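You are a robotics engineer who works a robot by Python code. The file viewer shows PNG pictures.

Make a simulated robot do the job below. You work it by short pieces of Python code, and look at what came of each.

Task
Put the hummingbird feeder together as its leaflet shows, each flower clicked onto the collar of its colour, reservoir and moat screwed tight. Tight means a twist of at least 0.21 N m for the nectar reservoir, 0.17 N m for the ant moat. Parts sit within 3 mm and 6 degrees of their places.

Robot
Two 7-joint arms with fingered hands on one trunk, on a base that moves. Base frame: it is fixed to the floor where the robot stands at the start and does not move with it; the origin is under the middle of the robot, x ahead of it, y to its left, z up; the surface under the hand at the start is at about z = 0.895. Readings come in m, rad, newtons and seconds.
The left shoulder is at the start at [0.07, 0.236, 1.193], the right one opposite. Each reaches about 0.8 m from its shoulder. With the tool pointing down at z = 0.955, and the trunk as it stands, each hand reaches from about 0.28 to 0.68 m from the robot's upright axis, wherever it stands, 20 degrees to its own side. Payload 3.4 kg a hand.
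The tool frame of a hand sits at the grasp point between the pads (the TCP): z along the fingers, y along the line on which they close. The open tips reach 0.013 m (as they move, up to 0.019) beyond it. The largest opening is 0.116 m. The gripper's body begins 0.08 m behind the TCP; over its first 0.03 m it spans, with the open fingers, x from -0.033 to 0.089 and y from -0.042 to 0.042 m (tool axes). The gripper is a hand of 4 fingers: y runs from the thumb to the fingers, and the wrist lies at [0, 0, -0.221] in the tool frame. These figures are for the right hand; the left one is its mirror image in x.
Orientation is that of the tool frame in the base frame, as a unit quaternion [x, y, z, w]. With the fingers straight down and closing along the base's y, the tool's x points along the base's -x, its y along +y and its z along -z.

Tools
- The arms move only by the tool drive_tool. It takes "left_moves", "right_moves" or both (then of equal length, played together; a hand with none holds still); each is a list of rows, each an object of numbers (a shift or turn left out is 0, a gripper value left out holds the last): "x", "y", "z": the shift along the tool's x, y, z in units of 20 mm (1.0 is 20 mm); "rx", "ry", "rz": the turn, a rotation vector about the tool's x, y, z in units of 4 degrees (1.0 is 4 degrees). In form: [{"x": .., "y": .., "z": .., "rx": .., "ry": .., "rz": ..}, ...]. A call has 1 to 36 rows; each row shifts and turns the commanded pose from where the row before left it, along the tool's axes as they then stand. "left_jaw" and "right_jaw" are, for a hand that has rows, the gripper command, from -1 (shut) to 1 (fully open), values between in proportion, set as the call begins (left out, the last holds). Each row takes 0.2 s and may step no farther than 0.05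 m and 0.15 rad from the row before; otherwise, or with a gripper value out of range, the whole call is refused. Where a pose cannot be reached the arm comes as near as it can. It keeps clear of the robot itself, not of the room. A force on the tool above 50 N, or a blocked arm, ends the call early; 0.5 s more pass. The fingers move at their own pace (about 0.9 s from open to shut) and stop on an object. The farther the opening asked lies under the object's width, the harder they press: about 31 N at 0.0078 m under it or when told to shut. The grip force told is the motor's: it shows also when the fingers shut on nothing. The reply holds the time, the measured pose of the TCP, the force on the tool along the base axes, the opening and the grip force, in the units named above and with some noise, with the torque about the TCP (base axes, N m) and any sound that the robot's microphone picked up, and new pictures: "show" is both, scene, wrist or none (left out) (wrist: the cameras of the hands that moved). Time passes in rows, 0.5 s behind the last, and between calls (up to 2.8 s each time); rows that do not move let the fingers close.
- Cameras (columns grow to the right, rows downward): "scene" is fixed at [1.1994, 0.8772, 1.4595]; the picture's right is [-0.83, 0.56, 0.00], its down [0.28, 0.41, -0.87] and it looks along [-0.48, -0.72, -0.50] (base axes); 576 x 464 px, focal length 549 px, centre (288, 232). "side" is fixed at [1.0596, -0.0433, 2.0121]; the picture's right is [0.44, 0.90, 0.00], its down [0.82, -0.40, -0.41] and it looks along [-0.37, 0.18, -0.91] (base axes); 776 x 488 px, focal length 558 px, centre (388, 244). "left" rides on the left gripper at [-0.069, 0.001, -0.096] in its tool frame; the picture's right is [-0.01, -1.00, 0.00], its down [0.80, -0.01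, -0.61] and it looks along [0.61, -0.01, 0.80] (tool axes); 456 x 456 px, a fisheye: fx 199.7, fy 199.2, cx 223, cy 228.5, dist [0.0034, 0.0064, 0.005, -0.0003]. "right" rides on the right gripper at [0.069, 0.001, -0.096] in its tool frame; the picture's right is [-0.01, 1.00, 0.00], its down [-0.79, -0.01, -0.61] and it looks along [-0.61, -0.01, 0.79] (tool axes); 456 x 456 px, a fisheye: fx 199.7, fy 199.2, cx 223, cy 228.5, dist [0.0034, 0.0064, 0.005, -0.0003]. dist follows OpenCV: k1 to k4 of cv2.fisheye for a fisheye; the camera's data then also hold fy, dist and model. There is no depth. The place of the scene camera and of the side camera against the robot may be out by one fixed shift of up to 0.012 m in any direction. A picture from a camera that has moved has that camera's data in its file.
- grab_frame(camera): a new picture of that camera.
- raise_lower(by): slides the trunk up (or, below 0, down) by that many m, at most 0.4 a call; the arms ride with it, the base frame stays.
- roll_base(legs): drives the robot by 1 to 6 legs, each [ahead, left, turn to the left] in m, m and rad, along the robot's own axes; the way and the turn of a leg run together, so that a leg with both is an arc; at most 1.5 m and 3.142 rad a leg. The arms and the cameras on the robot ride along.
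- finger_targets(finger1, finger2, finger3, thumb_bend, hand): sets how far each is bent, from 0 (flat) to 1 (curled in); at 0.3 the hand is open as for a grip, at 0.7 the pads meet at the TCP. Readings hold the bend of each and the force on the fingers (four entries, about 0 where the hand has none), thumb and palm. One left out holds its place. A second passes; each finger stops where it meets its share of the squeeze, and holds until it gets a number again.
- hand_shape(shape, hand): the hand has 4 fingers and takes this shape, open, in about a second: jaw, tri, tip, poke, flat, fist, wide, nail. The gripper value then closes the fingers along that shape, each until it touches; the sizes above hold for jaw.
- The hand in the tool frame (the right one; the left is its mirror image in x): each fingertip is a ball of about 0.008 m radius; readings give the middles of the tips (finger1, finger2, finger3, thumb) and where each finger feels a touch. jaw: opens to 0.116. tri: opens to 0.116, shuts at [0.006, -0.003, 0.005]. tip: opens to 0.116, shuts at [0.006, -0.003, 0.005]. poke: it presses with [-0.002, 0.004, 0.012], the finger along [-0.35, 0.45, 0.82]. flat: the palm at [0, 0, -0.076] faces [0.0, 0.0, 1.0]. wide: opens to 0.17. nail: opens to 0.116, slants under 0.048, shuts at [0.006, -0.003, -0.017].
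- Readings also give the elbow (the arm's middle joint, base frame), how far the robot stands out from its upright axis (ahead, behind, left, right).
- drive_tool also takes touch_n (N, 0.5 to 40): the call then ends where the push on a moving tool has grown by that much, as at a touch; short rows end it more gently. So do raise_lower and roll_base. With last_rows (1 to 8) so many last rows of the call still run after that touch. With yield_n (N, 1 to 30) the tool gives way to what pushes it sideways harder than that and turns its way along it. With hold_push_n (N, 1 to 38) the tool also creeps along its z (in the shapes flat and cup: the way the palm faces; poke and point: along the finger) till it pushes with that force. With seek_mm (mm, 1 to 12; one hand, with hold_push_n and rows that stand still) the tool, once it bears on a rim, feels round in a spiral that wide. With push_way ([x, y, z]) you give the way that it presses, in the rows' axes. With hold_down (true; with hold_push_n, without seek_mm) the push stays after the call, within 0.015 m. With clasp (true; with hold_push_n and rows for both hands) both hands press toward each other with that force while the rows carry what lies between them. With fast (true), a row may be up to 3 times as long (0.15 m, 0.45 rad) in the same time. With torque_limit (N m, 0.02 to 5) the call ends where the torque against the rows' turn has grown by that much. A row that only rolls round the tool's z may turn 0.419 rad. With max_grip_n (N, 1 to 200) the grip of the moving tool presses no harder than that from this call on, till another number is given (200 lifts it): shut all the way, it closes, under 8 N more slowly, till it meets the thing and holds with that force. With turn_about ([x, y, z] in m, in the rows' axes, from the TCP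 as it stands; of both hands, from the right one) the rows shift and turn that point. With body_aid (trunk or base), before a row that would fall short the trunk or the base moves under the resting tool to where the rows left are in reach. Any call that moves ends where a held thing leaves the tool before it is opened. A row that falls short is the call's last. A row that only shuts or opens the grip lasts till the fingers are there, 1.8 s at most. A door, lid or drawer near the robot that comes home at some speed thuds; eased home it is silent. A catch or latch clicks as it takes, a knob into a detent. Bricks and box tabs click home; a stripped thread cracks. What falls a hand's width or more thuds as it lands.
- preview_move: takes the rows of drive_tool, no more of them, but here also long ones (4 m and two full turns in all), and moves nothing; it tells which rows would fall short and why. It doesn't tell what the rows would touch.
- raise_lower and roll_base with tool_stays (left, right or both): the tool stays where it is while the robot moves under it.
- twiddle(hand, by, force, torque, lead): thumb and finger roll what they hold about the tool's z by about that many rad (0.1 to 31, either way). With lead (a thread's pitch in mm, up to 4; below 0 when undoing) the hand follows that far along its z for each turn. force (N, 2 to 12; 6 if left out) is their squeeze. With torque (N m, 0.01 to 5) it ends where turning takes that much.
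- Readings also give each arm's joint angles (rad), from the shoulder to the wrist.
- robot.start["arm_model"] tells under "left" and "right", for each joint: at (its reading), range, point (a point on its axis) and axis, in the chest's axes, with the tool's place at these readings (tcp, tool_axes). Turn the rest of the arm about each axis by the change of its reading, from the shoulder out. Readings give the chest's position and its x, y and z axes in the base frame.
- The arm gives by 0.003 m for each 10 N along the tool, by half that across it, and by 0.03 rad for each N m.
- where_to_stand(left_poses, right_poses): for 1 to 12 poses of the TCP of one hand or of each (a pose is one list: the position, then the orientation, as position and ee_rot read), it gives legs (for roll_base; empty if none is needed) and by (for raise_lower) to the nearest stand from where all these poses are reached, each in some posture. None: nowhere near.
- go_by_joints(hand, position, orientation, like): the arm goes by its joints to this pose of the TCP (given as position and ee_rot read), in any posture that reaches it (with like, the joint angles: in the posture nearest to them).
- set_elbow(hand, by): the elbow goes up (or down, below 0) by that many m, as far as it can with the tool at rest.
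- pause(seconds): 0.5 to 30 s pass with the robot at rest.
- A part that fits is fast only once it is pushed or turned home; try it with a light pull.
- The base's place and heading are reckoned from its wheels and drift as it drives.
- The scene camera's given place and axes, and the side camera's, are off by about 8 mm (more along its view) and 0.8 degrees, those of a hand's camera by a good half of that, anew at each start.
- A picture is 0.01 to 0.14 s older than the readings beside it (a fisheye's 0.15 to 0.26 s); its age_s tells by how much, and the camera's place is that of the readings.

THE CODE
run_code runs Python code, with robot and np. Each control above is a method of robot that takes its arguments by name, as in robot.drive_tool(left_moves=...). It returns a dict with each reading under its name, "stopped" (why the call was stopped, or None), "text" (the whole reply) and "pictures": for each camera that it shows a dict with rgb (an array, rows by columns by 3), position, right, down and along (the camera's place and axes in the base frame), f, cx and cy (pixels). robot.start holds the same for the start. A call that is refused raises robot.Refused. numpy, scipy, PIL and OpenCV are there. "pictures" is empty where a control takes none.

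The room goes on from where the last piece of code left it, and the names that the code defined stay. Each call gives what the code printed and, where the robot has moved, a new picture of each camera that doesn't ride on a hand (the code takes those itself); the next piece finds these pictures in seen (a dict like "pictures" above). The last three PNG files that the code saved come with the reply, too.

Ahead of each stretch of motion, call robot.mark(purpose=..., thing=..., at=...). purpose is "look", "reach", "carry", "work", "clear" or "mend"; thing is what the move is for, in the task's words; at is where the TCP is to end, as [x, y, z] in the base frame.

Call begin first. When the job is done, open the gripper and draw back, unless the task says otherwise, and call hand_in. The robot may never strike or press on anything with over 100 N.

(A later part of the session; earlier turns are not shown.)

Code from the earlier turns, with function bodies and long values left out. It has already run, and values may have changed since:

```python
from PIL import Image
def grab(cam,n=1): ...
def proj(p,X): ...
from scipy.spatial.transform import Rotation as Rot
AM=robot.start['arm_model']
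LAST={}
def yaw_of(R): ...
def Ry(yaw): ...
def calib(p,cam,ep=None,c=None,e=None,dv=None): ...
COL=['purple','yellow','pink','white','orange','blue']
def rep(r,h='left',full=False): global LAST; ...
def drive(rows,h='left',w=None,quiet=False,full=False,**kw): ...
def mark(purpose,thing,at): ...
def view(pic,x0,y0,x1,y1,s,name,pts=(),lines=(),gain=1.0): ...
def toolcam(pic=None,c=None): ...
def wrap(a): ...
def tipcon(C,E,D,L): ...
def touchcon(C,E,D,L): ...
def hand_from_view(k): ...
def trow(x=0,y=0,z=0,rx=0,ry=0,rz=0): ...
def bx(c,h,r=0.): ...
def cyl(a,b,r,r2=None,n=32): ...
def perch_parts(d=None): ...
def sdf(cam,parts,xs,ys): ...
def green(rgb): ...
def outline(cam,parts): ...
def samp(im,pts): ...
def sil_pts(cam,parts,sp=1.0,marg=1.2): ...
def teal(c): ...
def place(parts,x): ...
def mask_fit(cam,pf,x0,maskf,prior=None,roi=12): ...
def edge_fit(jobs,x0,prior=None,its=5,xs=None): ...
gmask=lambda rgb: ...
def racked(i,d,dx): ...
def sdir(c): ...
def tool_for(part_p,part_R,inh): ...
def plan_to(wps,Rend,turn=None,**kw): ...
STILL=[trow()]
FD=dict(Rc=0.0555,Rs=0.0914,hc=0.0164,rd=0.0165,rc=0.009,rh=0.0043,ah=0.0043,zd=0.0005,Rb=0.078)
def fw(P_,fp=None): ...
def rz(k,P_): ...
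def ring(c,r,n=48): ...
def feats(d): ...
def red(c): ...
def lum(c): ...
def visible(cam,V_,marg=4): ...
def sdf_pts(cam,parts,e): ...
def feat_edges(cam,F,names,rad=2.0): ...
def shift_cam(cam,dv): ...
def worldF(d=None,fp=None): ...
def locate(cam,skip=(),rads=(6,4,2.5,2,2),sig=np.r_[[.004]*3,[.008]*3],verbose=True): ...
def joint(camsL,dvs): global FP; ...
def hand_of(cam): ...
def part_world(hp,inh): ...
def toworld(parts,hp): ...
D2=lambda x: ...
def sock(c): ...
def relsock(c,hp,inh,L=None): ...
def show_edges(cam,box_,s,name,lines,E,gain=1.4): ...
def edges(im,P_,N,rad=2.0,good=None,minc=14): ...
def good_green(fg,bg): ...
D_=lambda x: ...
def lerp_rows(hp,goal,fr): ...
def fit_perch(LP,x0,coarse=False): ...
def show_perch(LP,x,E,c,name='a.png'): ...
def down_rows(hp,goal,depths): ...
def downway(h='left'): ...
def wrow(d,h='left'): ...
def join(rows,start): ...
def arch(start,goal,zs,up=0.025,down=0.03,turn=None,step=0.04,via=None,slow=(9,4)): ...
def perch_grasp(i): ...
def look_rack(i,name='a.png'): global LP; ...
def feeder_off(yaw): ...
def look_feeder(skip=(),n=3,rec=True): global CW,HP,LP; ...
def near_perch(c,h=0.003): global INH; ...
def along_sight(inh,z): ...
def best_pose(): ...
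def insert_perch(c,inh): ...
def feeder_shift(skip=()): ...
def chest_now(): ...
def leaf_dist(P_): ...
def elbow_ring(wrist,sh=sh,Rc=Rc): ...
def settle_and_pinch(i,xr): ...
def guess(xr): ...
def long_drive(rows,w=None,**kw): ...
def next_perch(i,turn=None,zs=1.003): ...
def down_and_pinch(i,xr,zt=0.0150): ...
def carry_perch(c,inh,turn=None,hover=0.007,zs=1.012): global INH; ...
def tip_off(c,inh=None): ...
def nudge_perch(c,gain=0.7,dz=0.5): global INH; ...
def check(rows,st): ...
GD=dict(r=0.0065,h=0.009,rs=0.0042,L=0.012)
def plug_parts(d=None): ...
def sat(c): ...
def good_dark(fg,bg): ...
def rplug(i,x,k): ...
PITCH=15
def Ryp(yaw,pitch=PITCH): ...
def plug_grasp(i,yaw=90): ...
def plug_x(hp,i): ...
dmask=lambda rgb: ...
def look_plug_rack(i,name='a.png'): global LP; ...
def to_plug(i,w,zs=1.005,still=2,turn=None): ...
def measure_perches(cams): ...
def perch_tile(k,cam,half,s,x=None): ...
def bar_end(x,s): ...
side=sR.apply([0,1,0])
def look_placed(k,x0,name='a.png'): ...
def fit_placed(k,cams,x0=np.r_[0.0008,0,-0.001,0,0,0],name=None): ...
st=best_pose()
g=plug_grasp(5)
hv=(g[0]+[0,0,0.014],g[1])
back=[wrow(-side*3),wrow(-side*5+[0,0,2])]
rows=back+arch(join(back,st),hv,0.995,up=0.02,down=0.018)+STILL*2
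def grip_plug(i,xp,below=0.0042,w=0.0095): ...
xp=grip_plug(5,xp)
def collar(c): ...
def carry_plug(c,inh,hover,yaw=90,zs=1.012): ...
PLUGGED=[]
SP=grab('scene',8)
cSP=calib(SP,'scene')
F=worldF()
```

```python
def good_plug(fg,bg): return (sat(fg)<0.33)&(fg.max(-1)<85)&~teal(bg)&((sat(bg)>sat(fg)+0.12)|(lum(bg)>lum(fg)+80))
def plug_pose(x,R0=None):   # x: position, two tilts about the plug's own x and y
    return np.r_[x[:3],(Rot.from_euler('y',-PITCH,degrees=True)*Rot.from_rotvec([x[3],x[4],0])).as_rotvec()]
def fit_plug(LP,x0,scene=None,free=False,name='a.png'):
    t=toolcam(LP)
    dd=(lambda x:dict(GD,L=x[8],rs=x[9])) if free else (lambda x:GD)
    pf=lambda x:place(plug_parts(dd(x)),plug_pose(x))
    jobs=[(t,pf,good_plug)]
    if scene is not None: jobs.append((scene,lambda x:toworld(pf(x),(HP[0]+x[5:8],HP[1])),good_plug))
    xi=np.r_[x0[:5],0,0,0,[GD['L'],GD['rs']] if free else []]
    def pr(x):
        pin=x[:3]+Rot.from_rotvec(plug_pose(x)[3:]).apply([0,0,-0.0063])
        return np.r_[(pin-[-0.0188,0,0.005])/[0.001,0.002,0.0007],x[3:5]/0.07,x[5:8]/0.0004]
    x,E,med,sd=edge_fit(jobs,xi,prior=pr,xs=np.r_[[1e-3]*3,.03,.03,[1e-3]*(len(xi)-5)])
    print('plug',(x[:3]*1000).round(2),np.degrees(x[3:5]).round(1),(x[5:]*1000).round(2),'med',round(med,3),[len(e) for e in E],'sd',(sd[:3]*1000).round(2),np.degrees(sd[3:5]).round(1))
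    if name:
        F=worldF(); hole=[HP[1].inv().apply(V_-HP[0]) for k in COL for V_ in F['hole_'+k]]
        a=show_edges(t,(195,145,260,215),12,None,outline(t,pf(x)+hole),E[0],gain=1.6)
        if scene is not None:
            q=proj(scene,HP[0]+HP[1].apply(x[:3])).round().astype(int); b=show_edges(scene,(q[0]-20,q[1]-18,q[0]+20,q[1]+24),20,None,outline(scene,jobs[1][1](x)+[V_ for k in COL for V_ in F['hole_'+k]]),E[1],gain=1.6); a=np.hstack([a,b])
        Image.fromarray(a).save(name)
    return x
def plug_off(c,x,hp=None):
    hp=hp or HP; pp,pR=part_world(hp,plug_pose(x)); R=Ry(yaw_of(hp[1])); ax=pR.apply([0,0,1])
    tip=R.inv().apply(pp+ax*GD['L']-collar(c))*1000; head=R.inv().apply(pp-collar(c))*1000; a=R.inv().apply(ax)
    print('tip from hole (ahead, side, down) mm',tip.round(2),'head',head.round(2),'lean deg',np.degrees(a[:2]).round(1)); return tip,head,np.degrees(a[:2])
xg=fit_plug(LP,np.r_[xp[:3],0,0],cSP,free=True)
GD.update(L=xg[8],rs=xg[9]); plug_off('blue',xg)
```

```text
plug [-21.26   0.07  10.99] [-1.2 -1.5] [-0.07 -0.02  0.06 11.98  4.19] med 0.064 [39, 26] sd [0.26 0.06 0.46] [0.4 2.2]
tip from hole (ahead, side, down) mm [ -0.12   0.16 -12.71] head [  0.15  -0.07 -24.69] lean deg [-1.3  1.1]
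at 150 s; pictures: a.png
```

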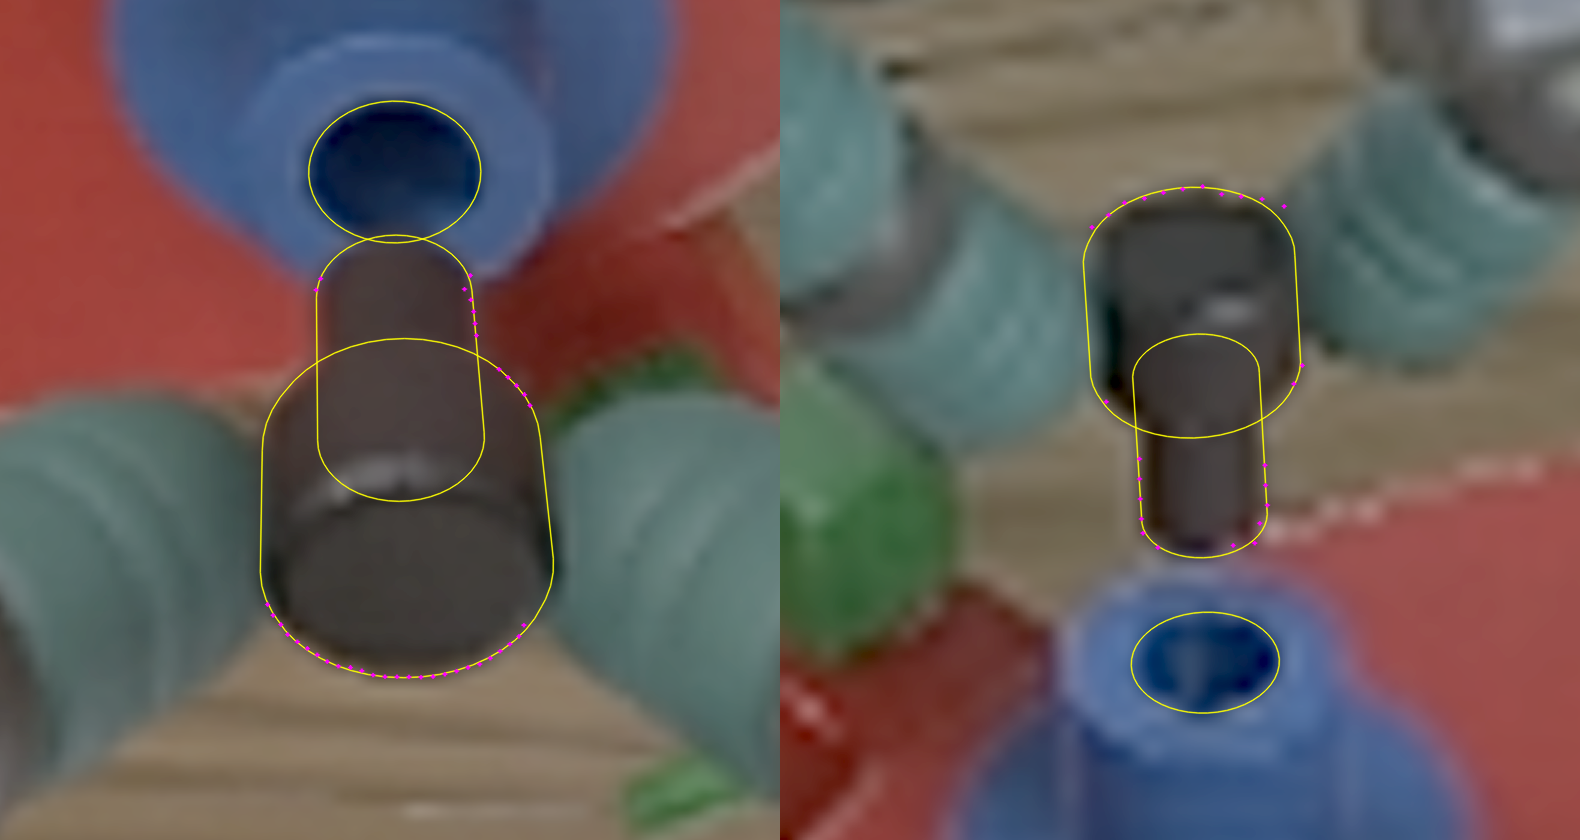

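```python
def teal(c): return (c[...,2]>c[...,0]+4)&(c[...,1]>c[...,0]+8)&(green(c)<0.2)&(c[...,2]<1.2*c[...,1]+3)
def plug_goal(c,x,h,lean_gain=1.0):
    """hand pose that puts the stem's tip h over the bore, the plug plumb"""
    pp,pR=part_world(HP,plug_pose(x)); ax=pR.apply([0,0,1]); w=np.cross(ax,[0,0,-1])*lean_gain
    R=Rot.from_rotvec(w)*HP[1]; tip_t=x[:3]+Rot.from_rotvec(plug_pose(x)[3:]).apply([0,0,GD['L']])
    return collar(c)+[0,0,h]-R.apply(tip_t),R
def skips(c): return ['sock','hole_'+c]+['hole_'+k for k in PLUGGED]
def look_plug(c,x,scene=True):
    look_feeder(skip=skips(c)); x=fit_plug(LP,x,calib(grab('scene',4),'scene') if scene else None); return x,plug_off(c,x)
goal=plug_goal('blue',xg,0.0025,0.5)
drive(lerp_rows(HP,goal,[(.7,.45),(1,.85),(1,1)])+STILL*2)
xg,o=look_plug('blue',xg)
```

```text
t=151.2 stop=None uv=[0.7246 0.6471 0.9914] yaw=89.8 tilt=15.7 F=[0.5, -0.4, 0.1] T=[0.02, 0.0, -0.04] w=0.0096 gf=0.9 ff=[1.2, 0.1, 0.1, 0.0, 1.1, 0.1]
   q [0.686, 2.11, -1.649, 1.403, -0.515, 0.953, -0.386] elbow [0.482 0.642 1.388] chest z 1.2975
    {'left_mean force': [0.43, -0.04, 0.32], 'left_touch': [[-0.0199, 0.0073, 0.0035], None, None, [-0.0202, -0.0069, 0.0039]], 'right_mean force': [0.08, -0.04, -0.17], "left joints allow a turn about the tool's z of": [2.793, -4.189]}
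seen-read mm [-1.8649 -0.6693 -0.4036] deg [-0.19 -0.14  0.17] | vs picture pose [-2.1449 -0.9807 -0.713 ]
plug [-21.47  -0.13  10.87] [ 1.6 -3.8] [ 0.21 -0.23  0.1 ] med 0.19 [57, 30] sd [0.25 0.07 0.5 ] [0.5 0.9]
tip from hole (ahead, side, down) mm [-1.87  1.17 -1.  ] head [ -1.26   1.61 -12.96] lean deg [-2.9 -2.1]
at 151 s; pictures: scene, side, a.png
```

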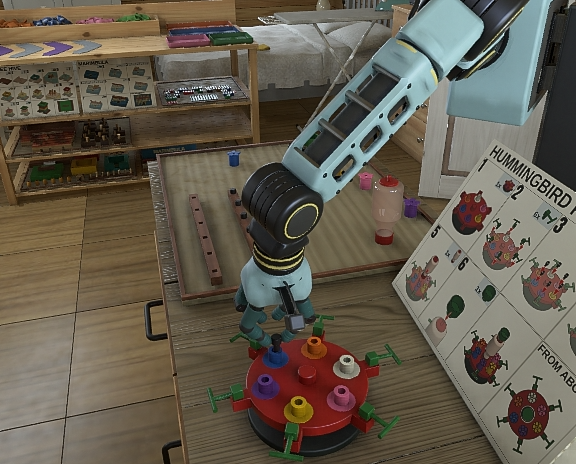

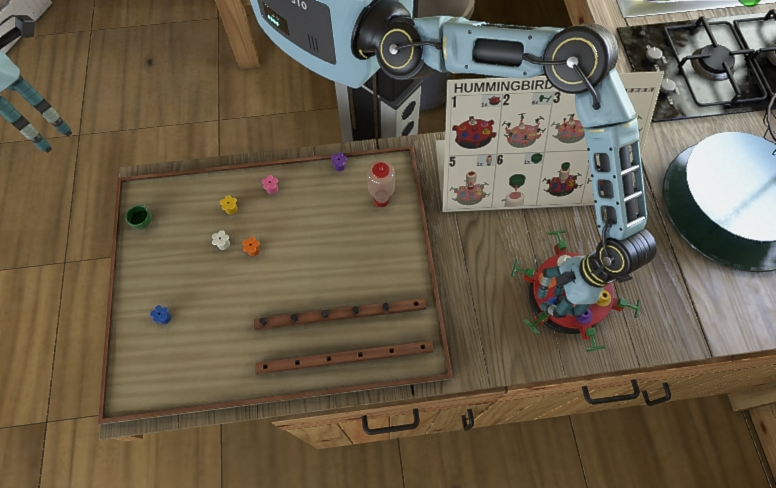

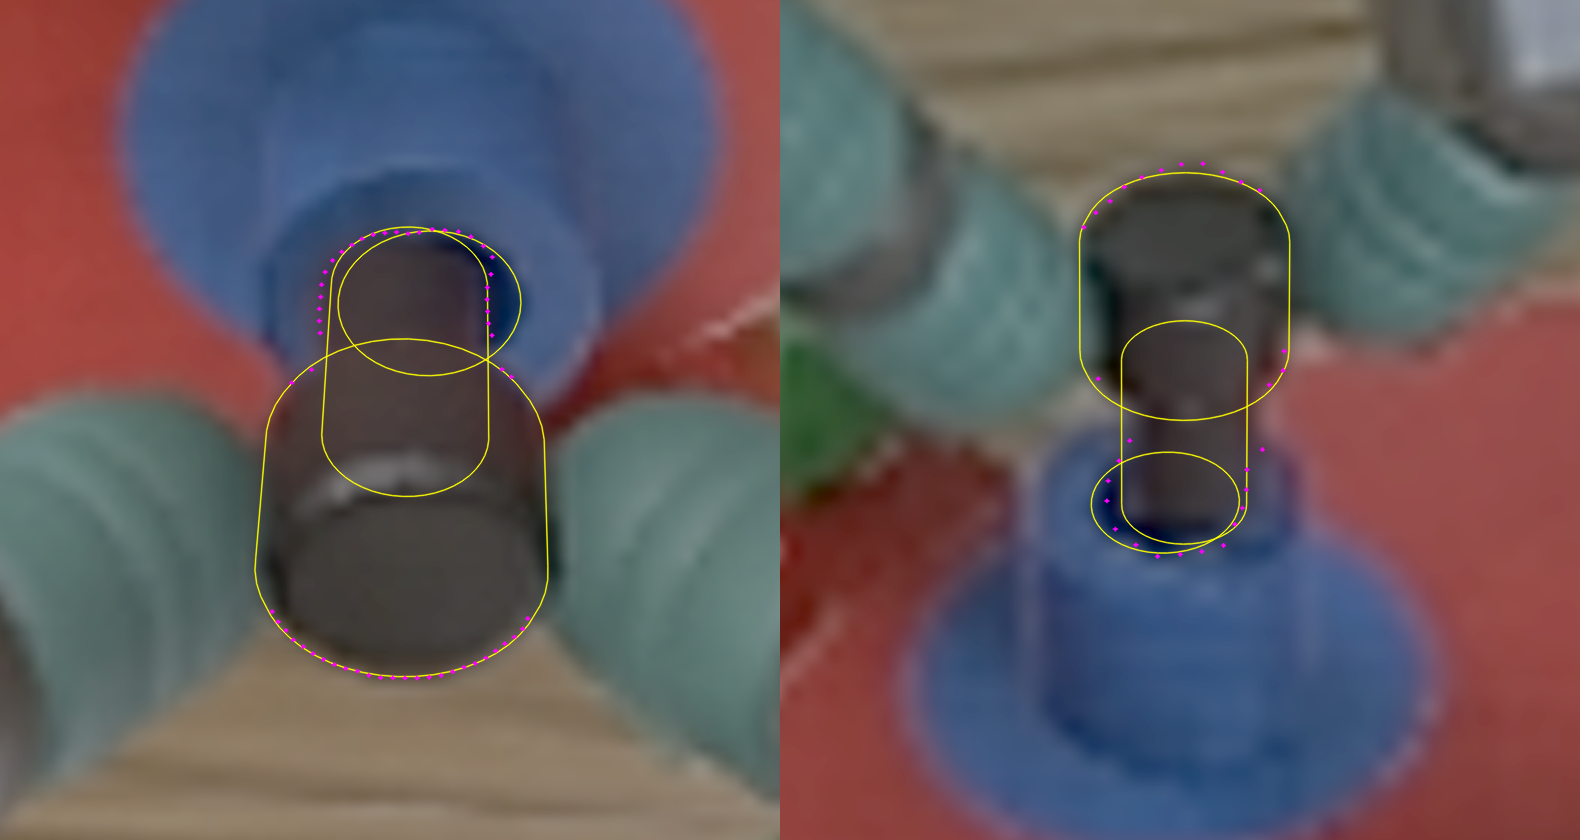

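```python
xg=np.r_[-0.02126,0.00007,0.01099,np.radians([-1.0,-1.5]),0,0,0]
plug_off('blue',xg)
def insert_plug(c,x,gain=0.9):
    goal=plug_goal(c,x,-GD['L'],0.0); d=goal[0]-HP[0]; goal=(HP[0]+d*[gain,gain,1],goal[1]); Lm=GD['L']*1000; h0=-d[2]*1000
    ds=[a for a in (Lm+6,Lm+3) if a<h0-0.5] or [max(h0-0.2,Lm+1.3)]
    ds+=[Lm+1.2,Lm-.3,Lm-1.8,Lm-3.6,6,3.5,1.8,0.8]
    mark('work','plug',goal[0]); r=drive(down_rows(HP,goal,ds)+STILL,touch_n=3)
    look_feeder(skip=skips(c),rec=False); plug_off(c,x); return r
def show_plug(x,name='a.png'):
    t=toolcam(LP); F=worldF(); hole=[HP[1].inv().apply(V_-HP[0]) for k in COL for V_ in F['hole_'+k]]
    a=view(t,195,145,260,215,12,None,lines=outline(t,place(plug_parts()[:1],plug_pose(x))),gain=1.6)
    s=calib(grab('scene',4),'scene'); q=proj(s,HP[0]+HP[1].apply(x[:3])).round().astype(int)
    Image.fromarray(np.hstack([a,view(s,q[0]-20,q[1]-18,q[0]+20,q[1]+24,20,None,gain=1.6)])).save(name)
r=insert_plug('blue',xg); show_plug(xg)
```

```text
tip from hole (ahead, side, down) mm [-1.15  1.91 -0.92] head [ -1.03   1.81 -12.9 ] lean deg [-0.6  0.5]
t=153.4 stop=None uv=[0.7259 0.6478 0.9811] yaw=89.8 tilt=15.7 F=[0.1, 0.4, -0.6] T=[0.02, -0.02, -0.01] w=0.0096 gf=1.3 ff=[1.3, 0.0, 0.0, 0.0, 1.3, 0.0]
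   q [0.695, 2.077, -1.674, 1.379, -0.506, 0.937, -0.4] elbow [0.49  0.642 1.376] chest z 1.2975
    {'left_touch': [[-0.0207, 0.007, 0.0048], None, None, [-0.0206, -0.0067, 0.0032]], "left joints allow a turn about the tool's z of": [2.793, -4.189]}
seen-read mm [-1.4742 -1.9466 -0.036 ] deg [-0.08 -0.14  0.14] | vs picture pose [-2.2962 -2.3106  0.8622]
tip from hole (ahead, side, down) mm [-0.69 -0.35 10.18] head [-0.53 -0.46 -1.8 ] lean deg [-0.7  0.5]
at 153 s; pictures: scene, side, a.png
```

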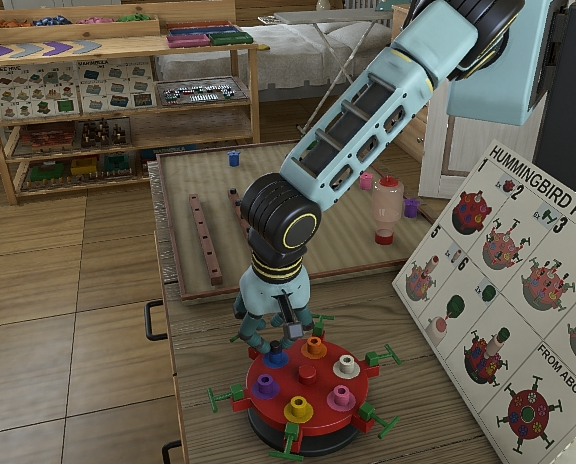

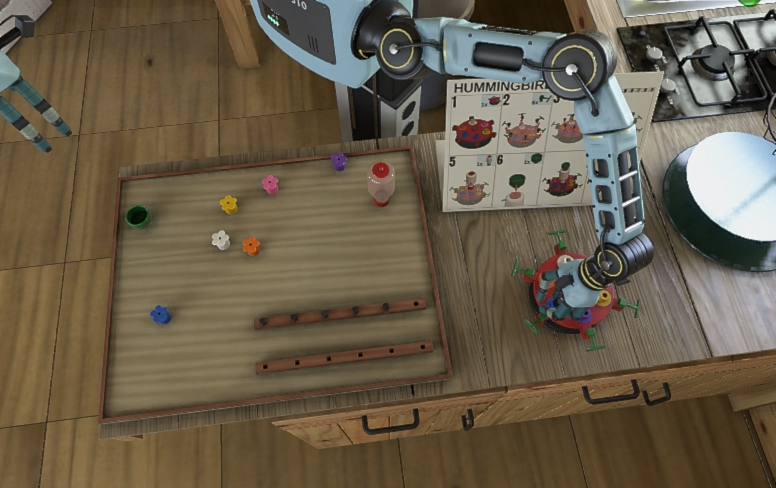

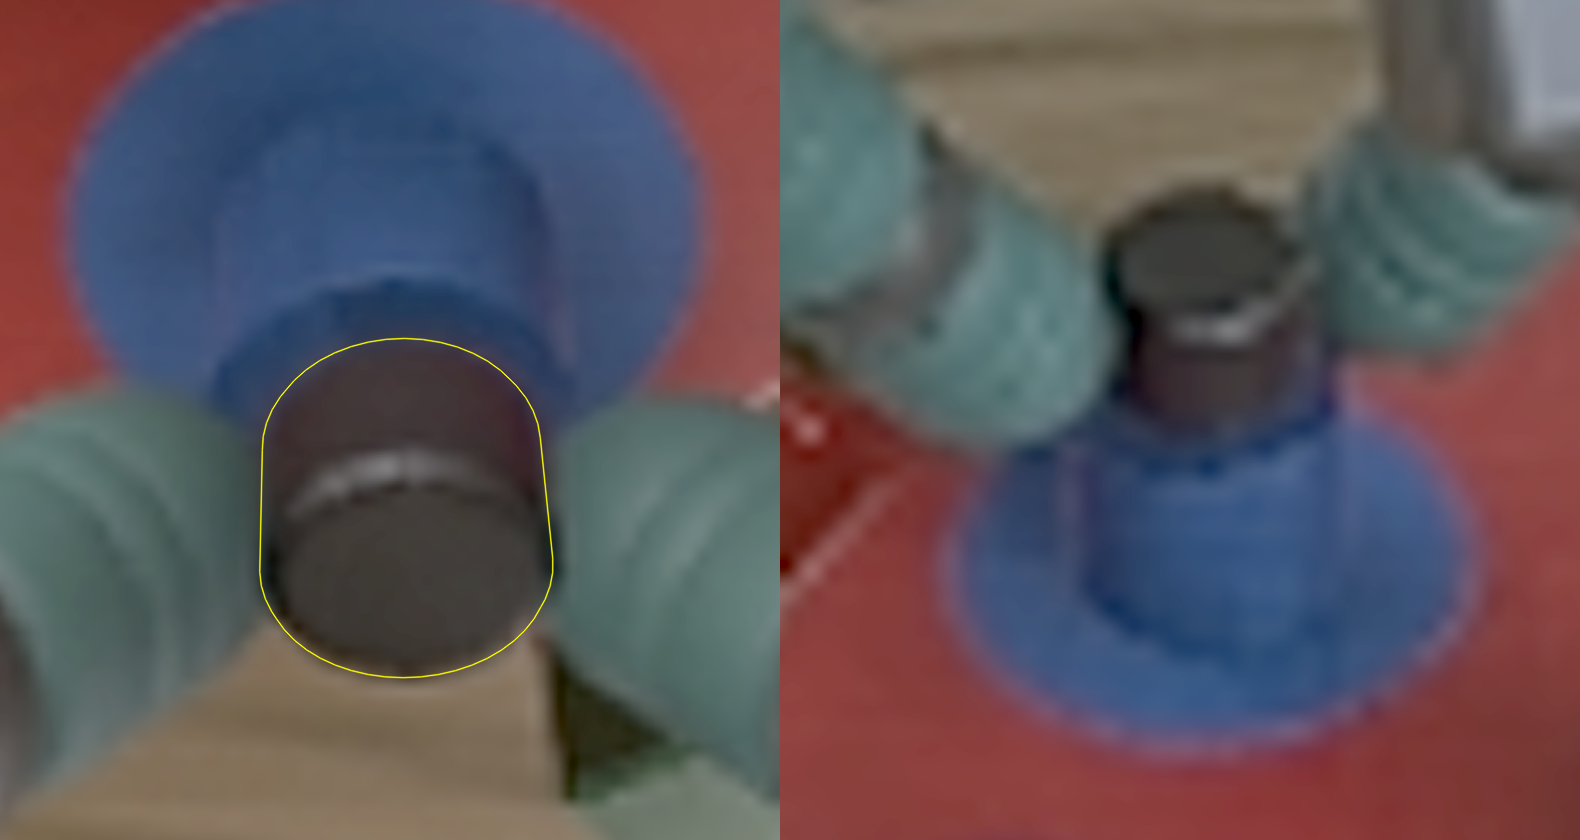

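```python
r=drive([wrow([0,0,-1.0]),wrow([0,0,-0.7])])
PLUGGED.append('blue')
def to_plug(i,w=0.028,zs=1.0,still=2):
    st=best_pose(); g=plug_grasp(i); hv=(g[0]+[0,0,0.014],g[1])
    rows=STILL*still+arch(st,hv,zs,up=0.02,down=0.018)+STILL*2; print(len(rows),'rows')
    check(rows+[trow(z=14)],st); mark('reach','plug',g[0]); long_drive(rows,w=w)
    return look_plug_rack(i)
xp=to_plug(4,zs=1.005)
def measure_plugs(cams,name='b.png'):
    ls=[]
    for k in PLUGGED:
        pf=lambda x:toworld(place(plug_parts()[:1],np.r_[x,0,0,0]),(collar(k),Ry(0)))
        x,E,med,sd=edge_fit([(c,pf,good_plug) for c in cams],np.r_[0,0,-0.0005],prior=lambda x:x/np.array([.0005,.0005,.003]))
        print(k,'head underside (mm, down +)',(x*1000).round(2),[len(e) for e in E]); ls+=outline(cams[0],pf(x))
    view(cams[0],240,325,375,430,9,name,lines=ls,gain=1.4)
measure_plugs([calib(grab('scene',8),'scene'),calib(grab('side',8),'side')])
```

```text
t=154.3 stop=None uv=[0.725  0.6476 0.978 ] yaw=89.9 tilt=15.6 F=[0.7, -0.3, 2.0] T=[0.03, -0.01, -0.02] w=0.0095 gf=1.1 ff=[1.2, 0.0, 0.0, 0.1, 2.1, 0.0]
   q [0.695, 2.073, -1.679, 1.382, -0.504, 0.929, -0.4] elbow [0.487 0.641 1.378] chest z 1.2975
    {'left_touch': [[-0.0194, 0.008, 0.0039], None, None, [-0.0203, -0.0062, 0.0056]], "left joints allow a turn about the tool's z of": [2.793, -4.189]}
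21 rows
t=159.3 stop=None uv=[0.6813 0.3139 0.9546] yaw=90.0 tilt=14.9 F=[0.0, -0.3, 0.4] T=[0.01, 0.0, -0.02] w=0.0286 gf=0.0 ff=[0.1, 0.0, 0.0, 0.1, 0.0, 0.0]
   q [-0.291, 2.039, -0.452, 2.042, -1.21, 0.473, 0.998] elbow [0.571 0.548 1.396] chest z 1.2964
    {'left_mean force': [0.07, -0.01, 0.01], 'right_mean force': [-0.13, 0.02, 0.26], "left joints allow a turn about the tool's z of": [4.014, -3.491]}
expected [-24.8   2.5  25.5] seen [-24.48   1.73  26.36] 0.048 59
blue head underside (mm, down +) [ 0.98 -0.03  0.65] [38, 26]
at 159 s; pictures: scene, side, a.png, b.png
```

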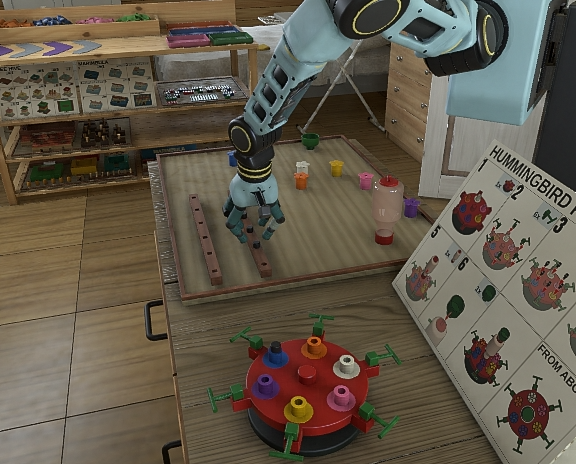

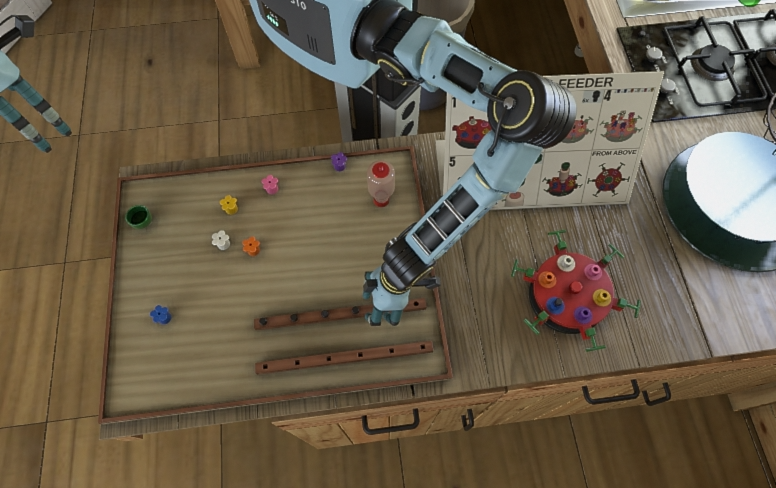

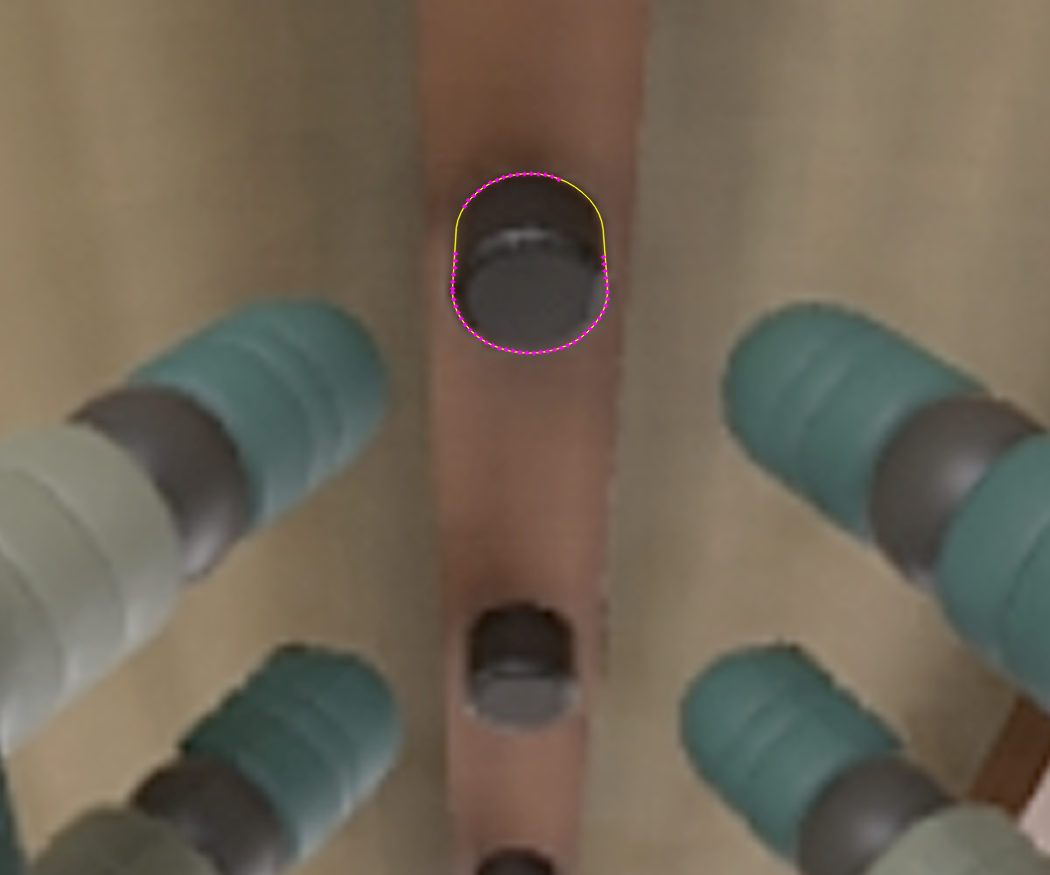

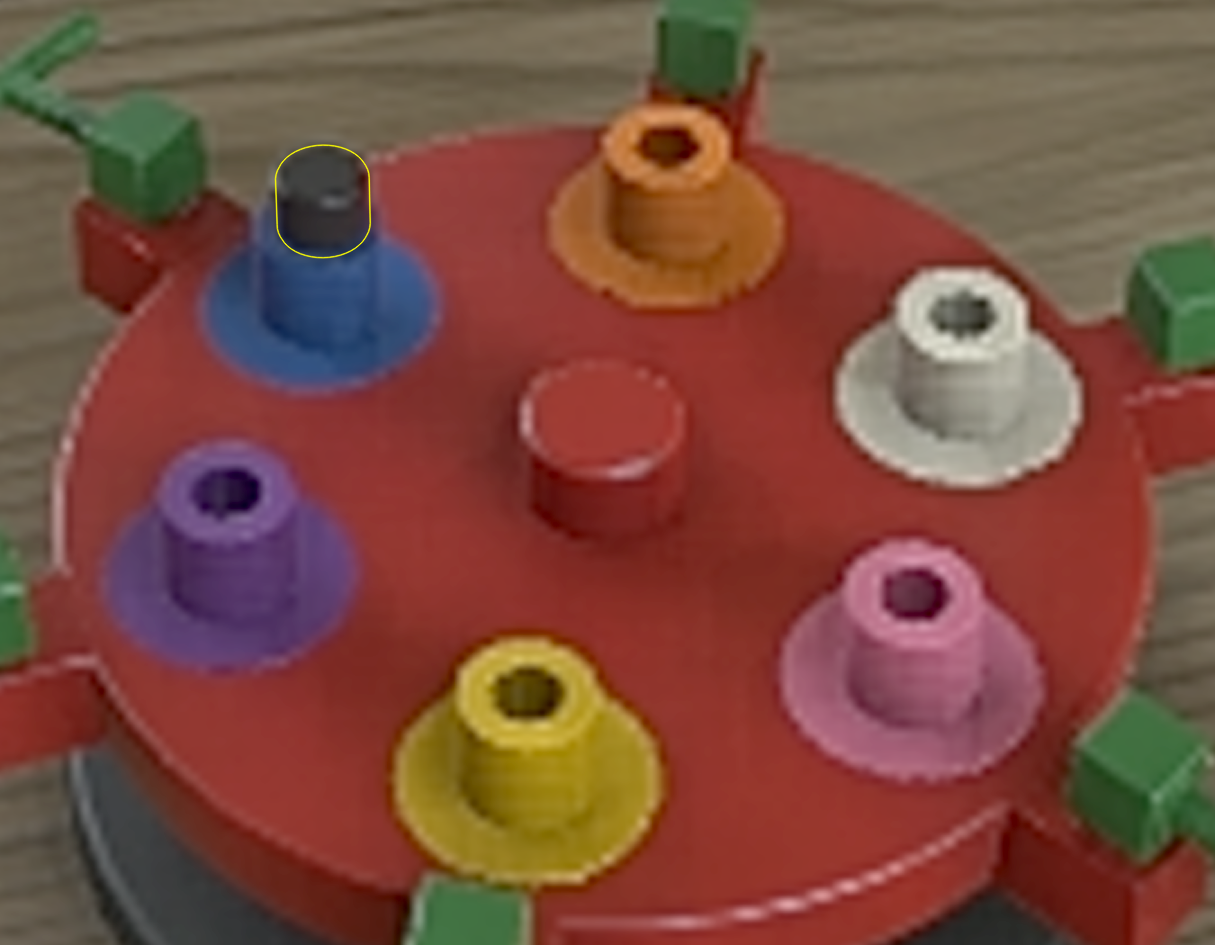

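```python
xp=grip_plug(4,xp,w=0.0075)
assert LAST['left_finger forces'][0]>2 and LAST['left_finger forces'][4]>2
carry_plug('purple',xp,0.021)
look_feeder(skip=skips('purple')); xg=fit_plug(LP,np.r_[xp[:3]-[0.0006,0,0],0,0],calib(grab('scene',6),'scene')); plug_off('purple',xg);
```

```text
t=160.4 stop=None uv=[0.6791 0.314  0.9386] yaw=90.0 tilt=14.9 F=[0.0, -0.1, 0.6] T=[-0.06, 0.0, 0.02] w=0.0286 gf=0.0 ff=[0.0, 0.0, 0.1, 0.0, 0.0, 0.1]
   q [-0.368, 2.012, -0.408, 2.023, -1.26, 0.447, 1.033] elbow [0.577 0.542 1.388] chest z 1.2964
    {"left joints allow a turn about the tool's z of": [4.014, -3.665]}
t=161.7 stop=None uv=[0.6787 0.3142 0.9386] yaw=90.0 tilt=14.9 F=[0.3, 1.2, 0.5] T=[0.02, 0.0, 0.03] w=0.0106 gf=11.0 ff=[9.9, 0.1, 0.0, 0.1, 9.9, 0.0]
   q [-0.368, 2.014, -0.41, 2.023, -1.26, 0.447, 1.033] elbow [0.577 0.543 1.388] chest z 1.2964
    {'left_mean force': [-0.12, -0.11, 0.15], 'left_touch': [[-0.0197, 0.0078, 0.0037], None, None, [-0.0195, -0.0065, 0.0037]], 'right_mean force': [0.26, -0.03, 0.19], "left joints allow a turn about the tool's z of": [4.014, -3.665]}
[[-0.0192, 0.0134, 0.0033], [0.0187, 0.0047, 0.0018], [0.0195, -0.0079, 0.0021], [-0.0176, -0.0127, 0.0039]] [0.67, 0.72, 0.71, 0.66]
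expected [-20.9   0.3  10.7] seen [-21.1    0.24  10.58] 0.032 29
21 rows
t=166.0 stop=None uv=[0.7517 0.6974 0.9993] yaw=90.0 tilt=14.9 F=[-0.9, 0.1, -0.2] T=[0.06, -0.01, -0.01] w=0.0098 gf=7.5 ff=[7.5, 0.0, 0.0, 0.0, 7.4, 0.0]
   q [0.731, 1.977, -1.696, 1.065, -0.468, 1.124, -0.501] elbow [0.504 0.639 1.355] chest z 1.2967
    {'left_mean force': [-0.11, 0.09, -0.02], 'left_touch': [[-0.0199, 0.0067, 0.004], None, None, [-0.0204, -0.0066, 0.0043]], 'right_mean force': [0.32, 0.2, -0.14], "left joints allow a turn about the tool's z of": [2.618, -3.84]}
seen-read mm [-1.6112 -1.6957 -0.1268] deg [-0.17 -0.25  0.09] | vs picture pose [-2.1149 -0.939   0.0075]
plug [-21.98  -0.29  10.85] [ 1.2 -2.7] [-0.11  0.18 -0.16] med 0.077 [46, 31] sd [0.32 0.07 0.64] [0.4 0.9]
tip from hole (ahead, side, down) mm [-1.17 -0.98 -8.84] head [ -0.64  -0.63 -20.81] lean deg [-2.5 -1.7]
at 166 s; pictures: scene, side, a.png
```

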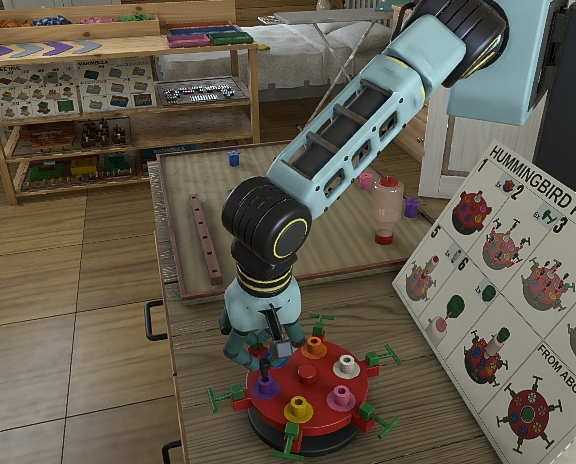

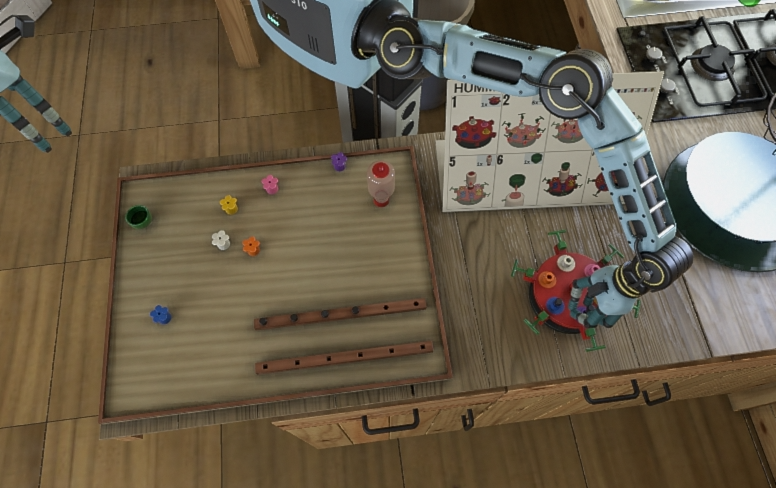

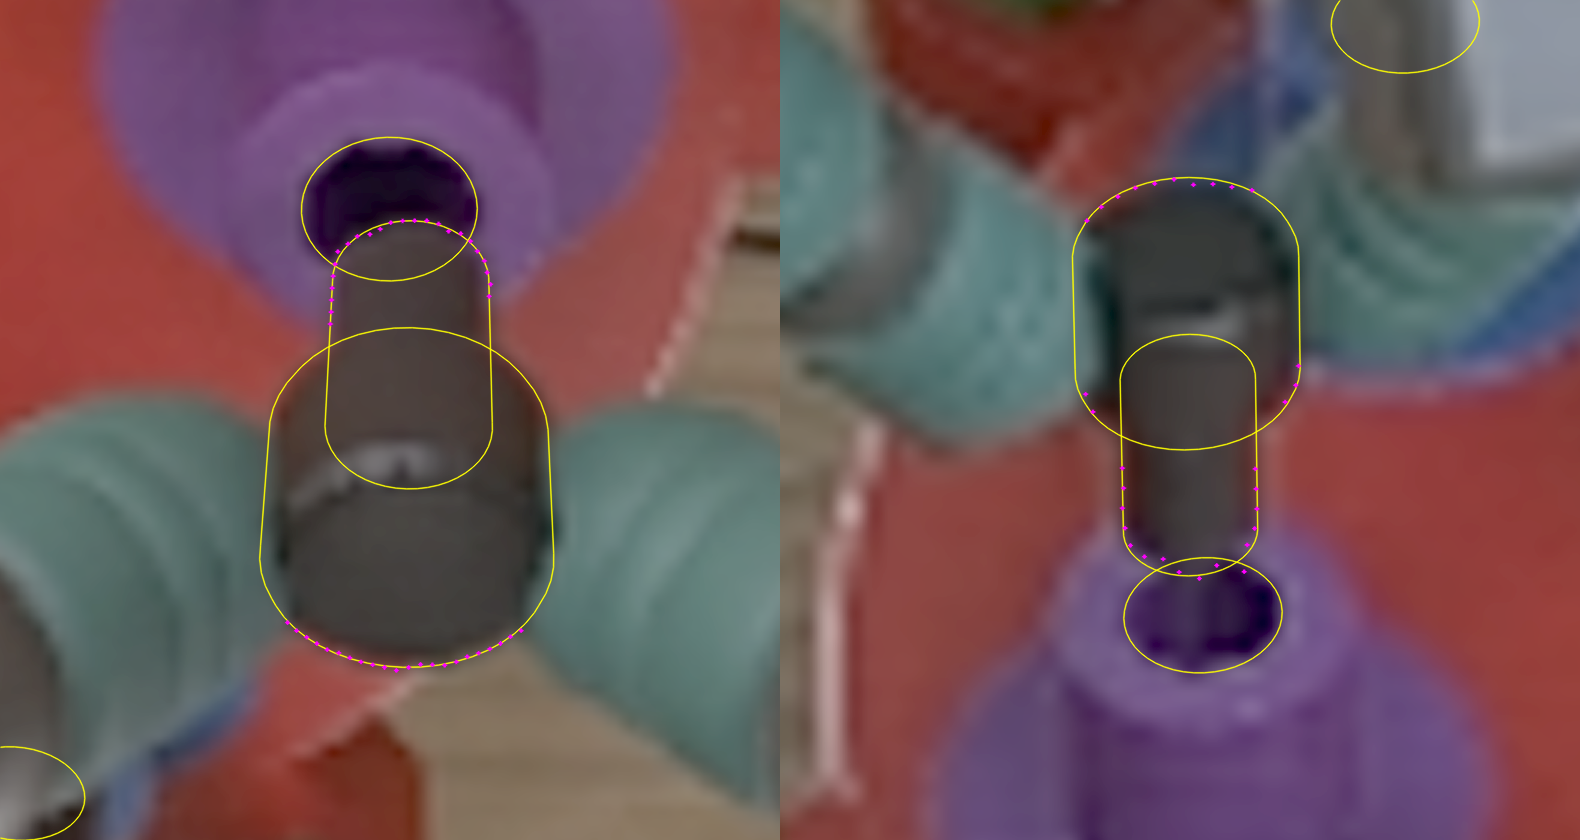

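```python
S=calib(grab('scene',3),'scene'); D=calib(grab('side',3),'side'); L=grab('left',2)
view(S,0,0,576,464,2,'a.png'); view(D,0,0,776,488,1.6,'b.png'); view(L,0,0,456,456,2,'c.png')
for h in('left',): print(np.array(AM[h]['range']).round(2))
```

```text
[[-1.15  2.97]
 [-0.4   2.57]
 [-2.57  2.57]
 [ 0.03  2.51]
 [-2.86  2.86]
 [-2.01  2.01]
 [-3.    3.  ]]
at 166 s; pictures: a.png, b.png, c.png
```

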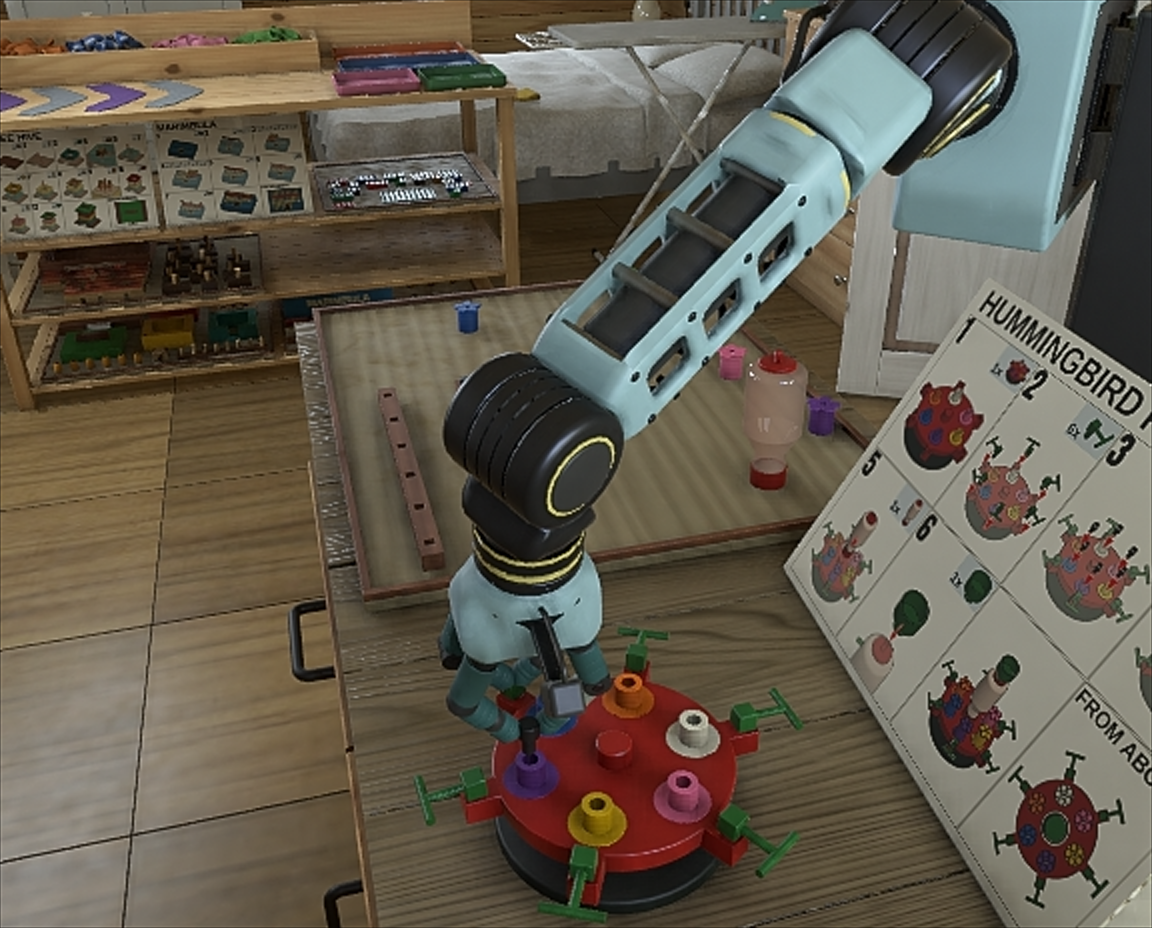

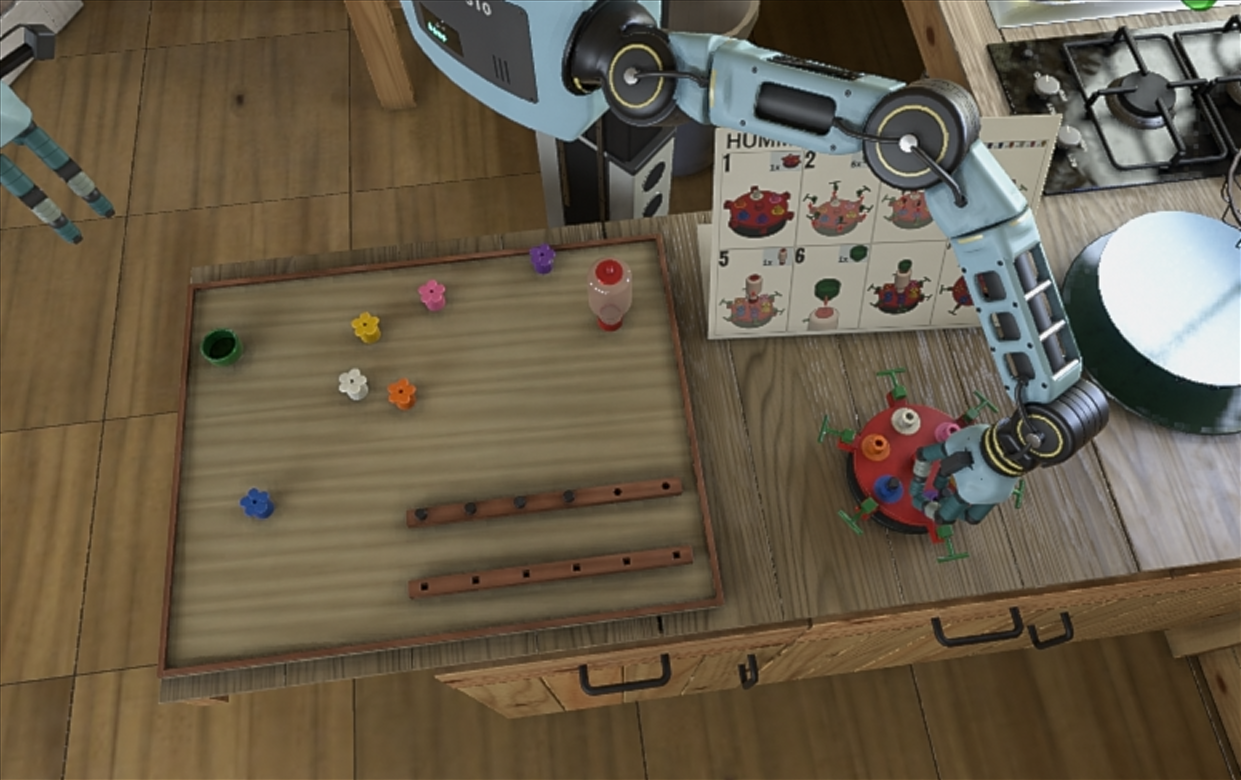

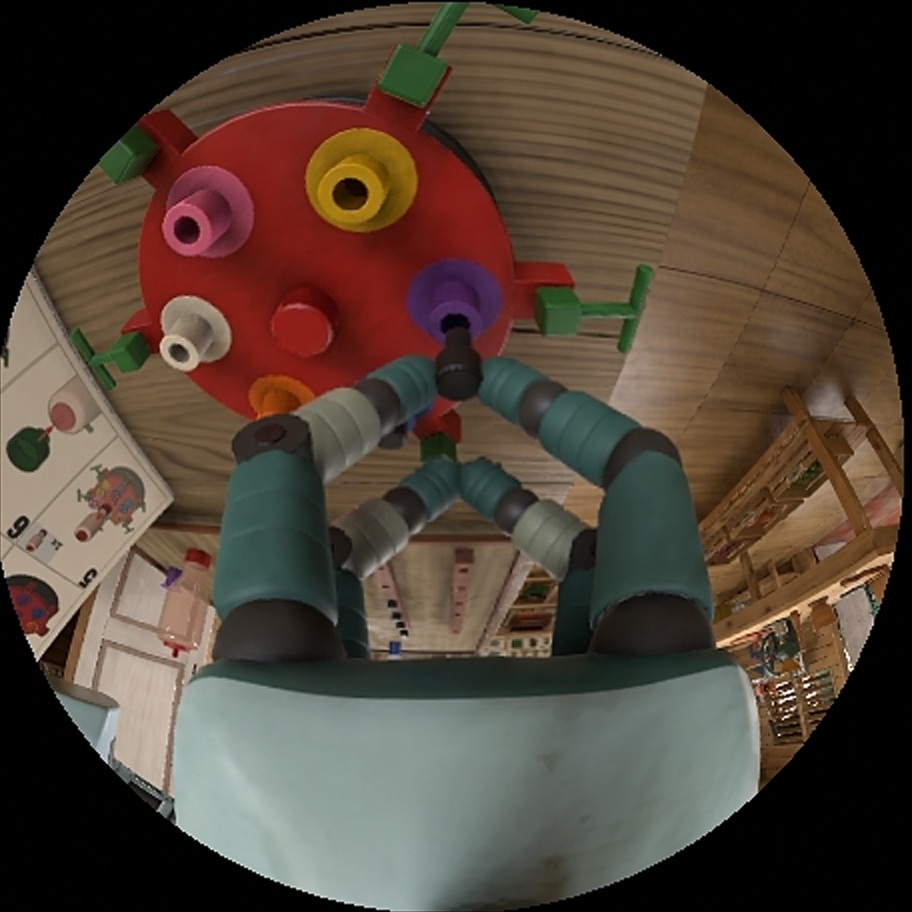

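```python
c='purple'
mark('carry','plug',collar(c)+[0,0,0.01])
r=robot.set_elbow(hand='left',by=-0.08); rep(r)
print(r['text'][:300])
look_feeder(skip=skips(c)); plug_off(c,xg); show_plug(xg)
```

```text
t=167.6 stop=None uv=[0.7516 0.6977 0.9992] yaw=90.0 tilt=14.9 F=[0.5, -0.6, -0.3] T=[0.01, 0.0, -0.03] w=0.0099 gf=8.5 ff=[7.3, 0.2, 0.0, 0.0, 7.3, 0.0]
   q [1.642, 2.072, -1.869, 1.065, -1.225, 1.4, -0.248] elbow [0.462 0.669 1.279] chest z 1.2961
    {'left_touch': [[-0.0193, 0.0066, 0.0045], None, None, [-0.0189, -0.0072, 0.004]]}
time: 167.6
left_position: [0.9406, 0.4001, 0.9992]
left_ee_rot: [-0.569, 0.812, -0.076, -0.105]
left_contact_force: [0.5, -0.6, -0.3]
left_wrist_torque: [0.01, 0.0, -0.03]
left_grip_width: 0.0099
left_gripper_force: 8.5
left_shape: tip
left_bend: [0.67, 0.72, 0.71, 0.66]
left_finger forces: [7.3, 0
seen-read mm [-1.5076 -1.957  -0.4717] deg [-0.17 -0.3   0.08] | vs picture pose [-1.987  -1.2641 -0.3165]
tip from hole (ahead, side, down) mm [-1.25 -0.96 -8.38] head [ -0.72  -0.61 -20.35] lean deg [-2.5 -1.7]
at 168 s; pictures: scene, side, a.png
```

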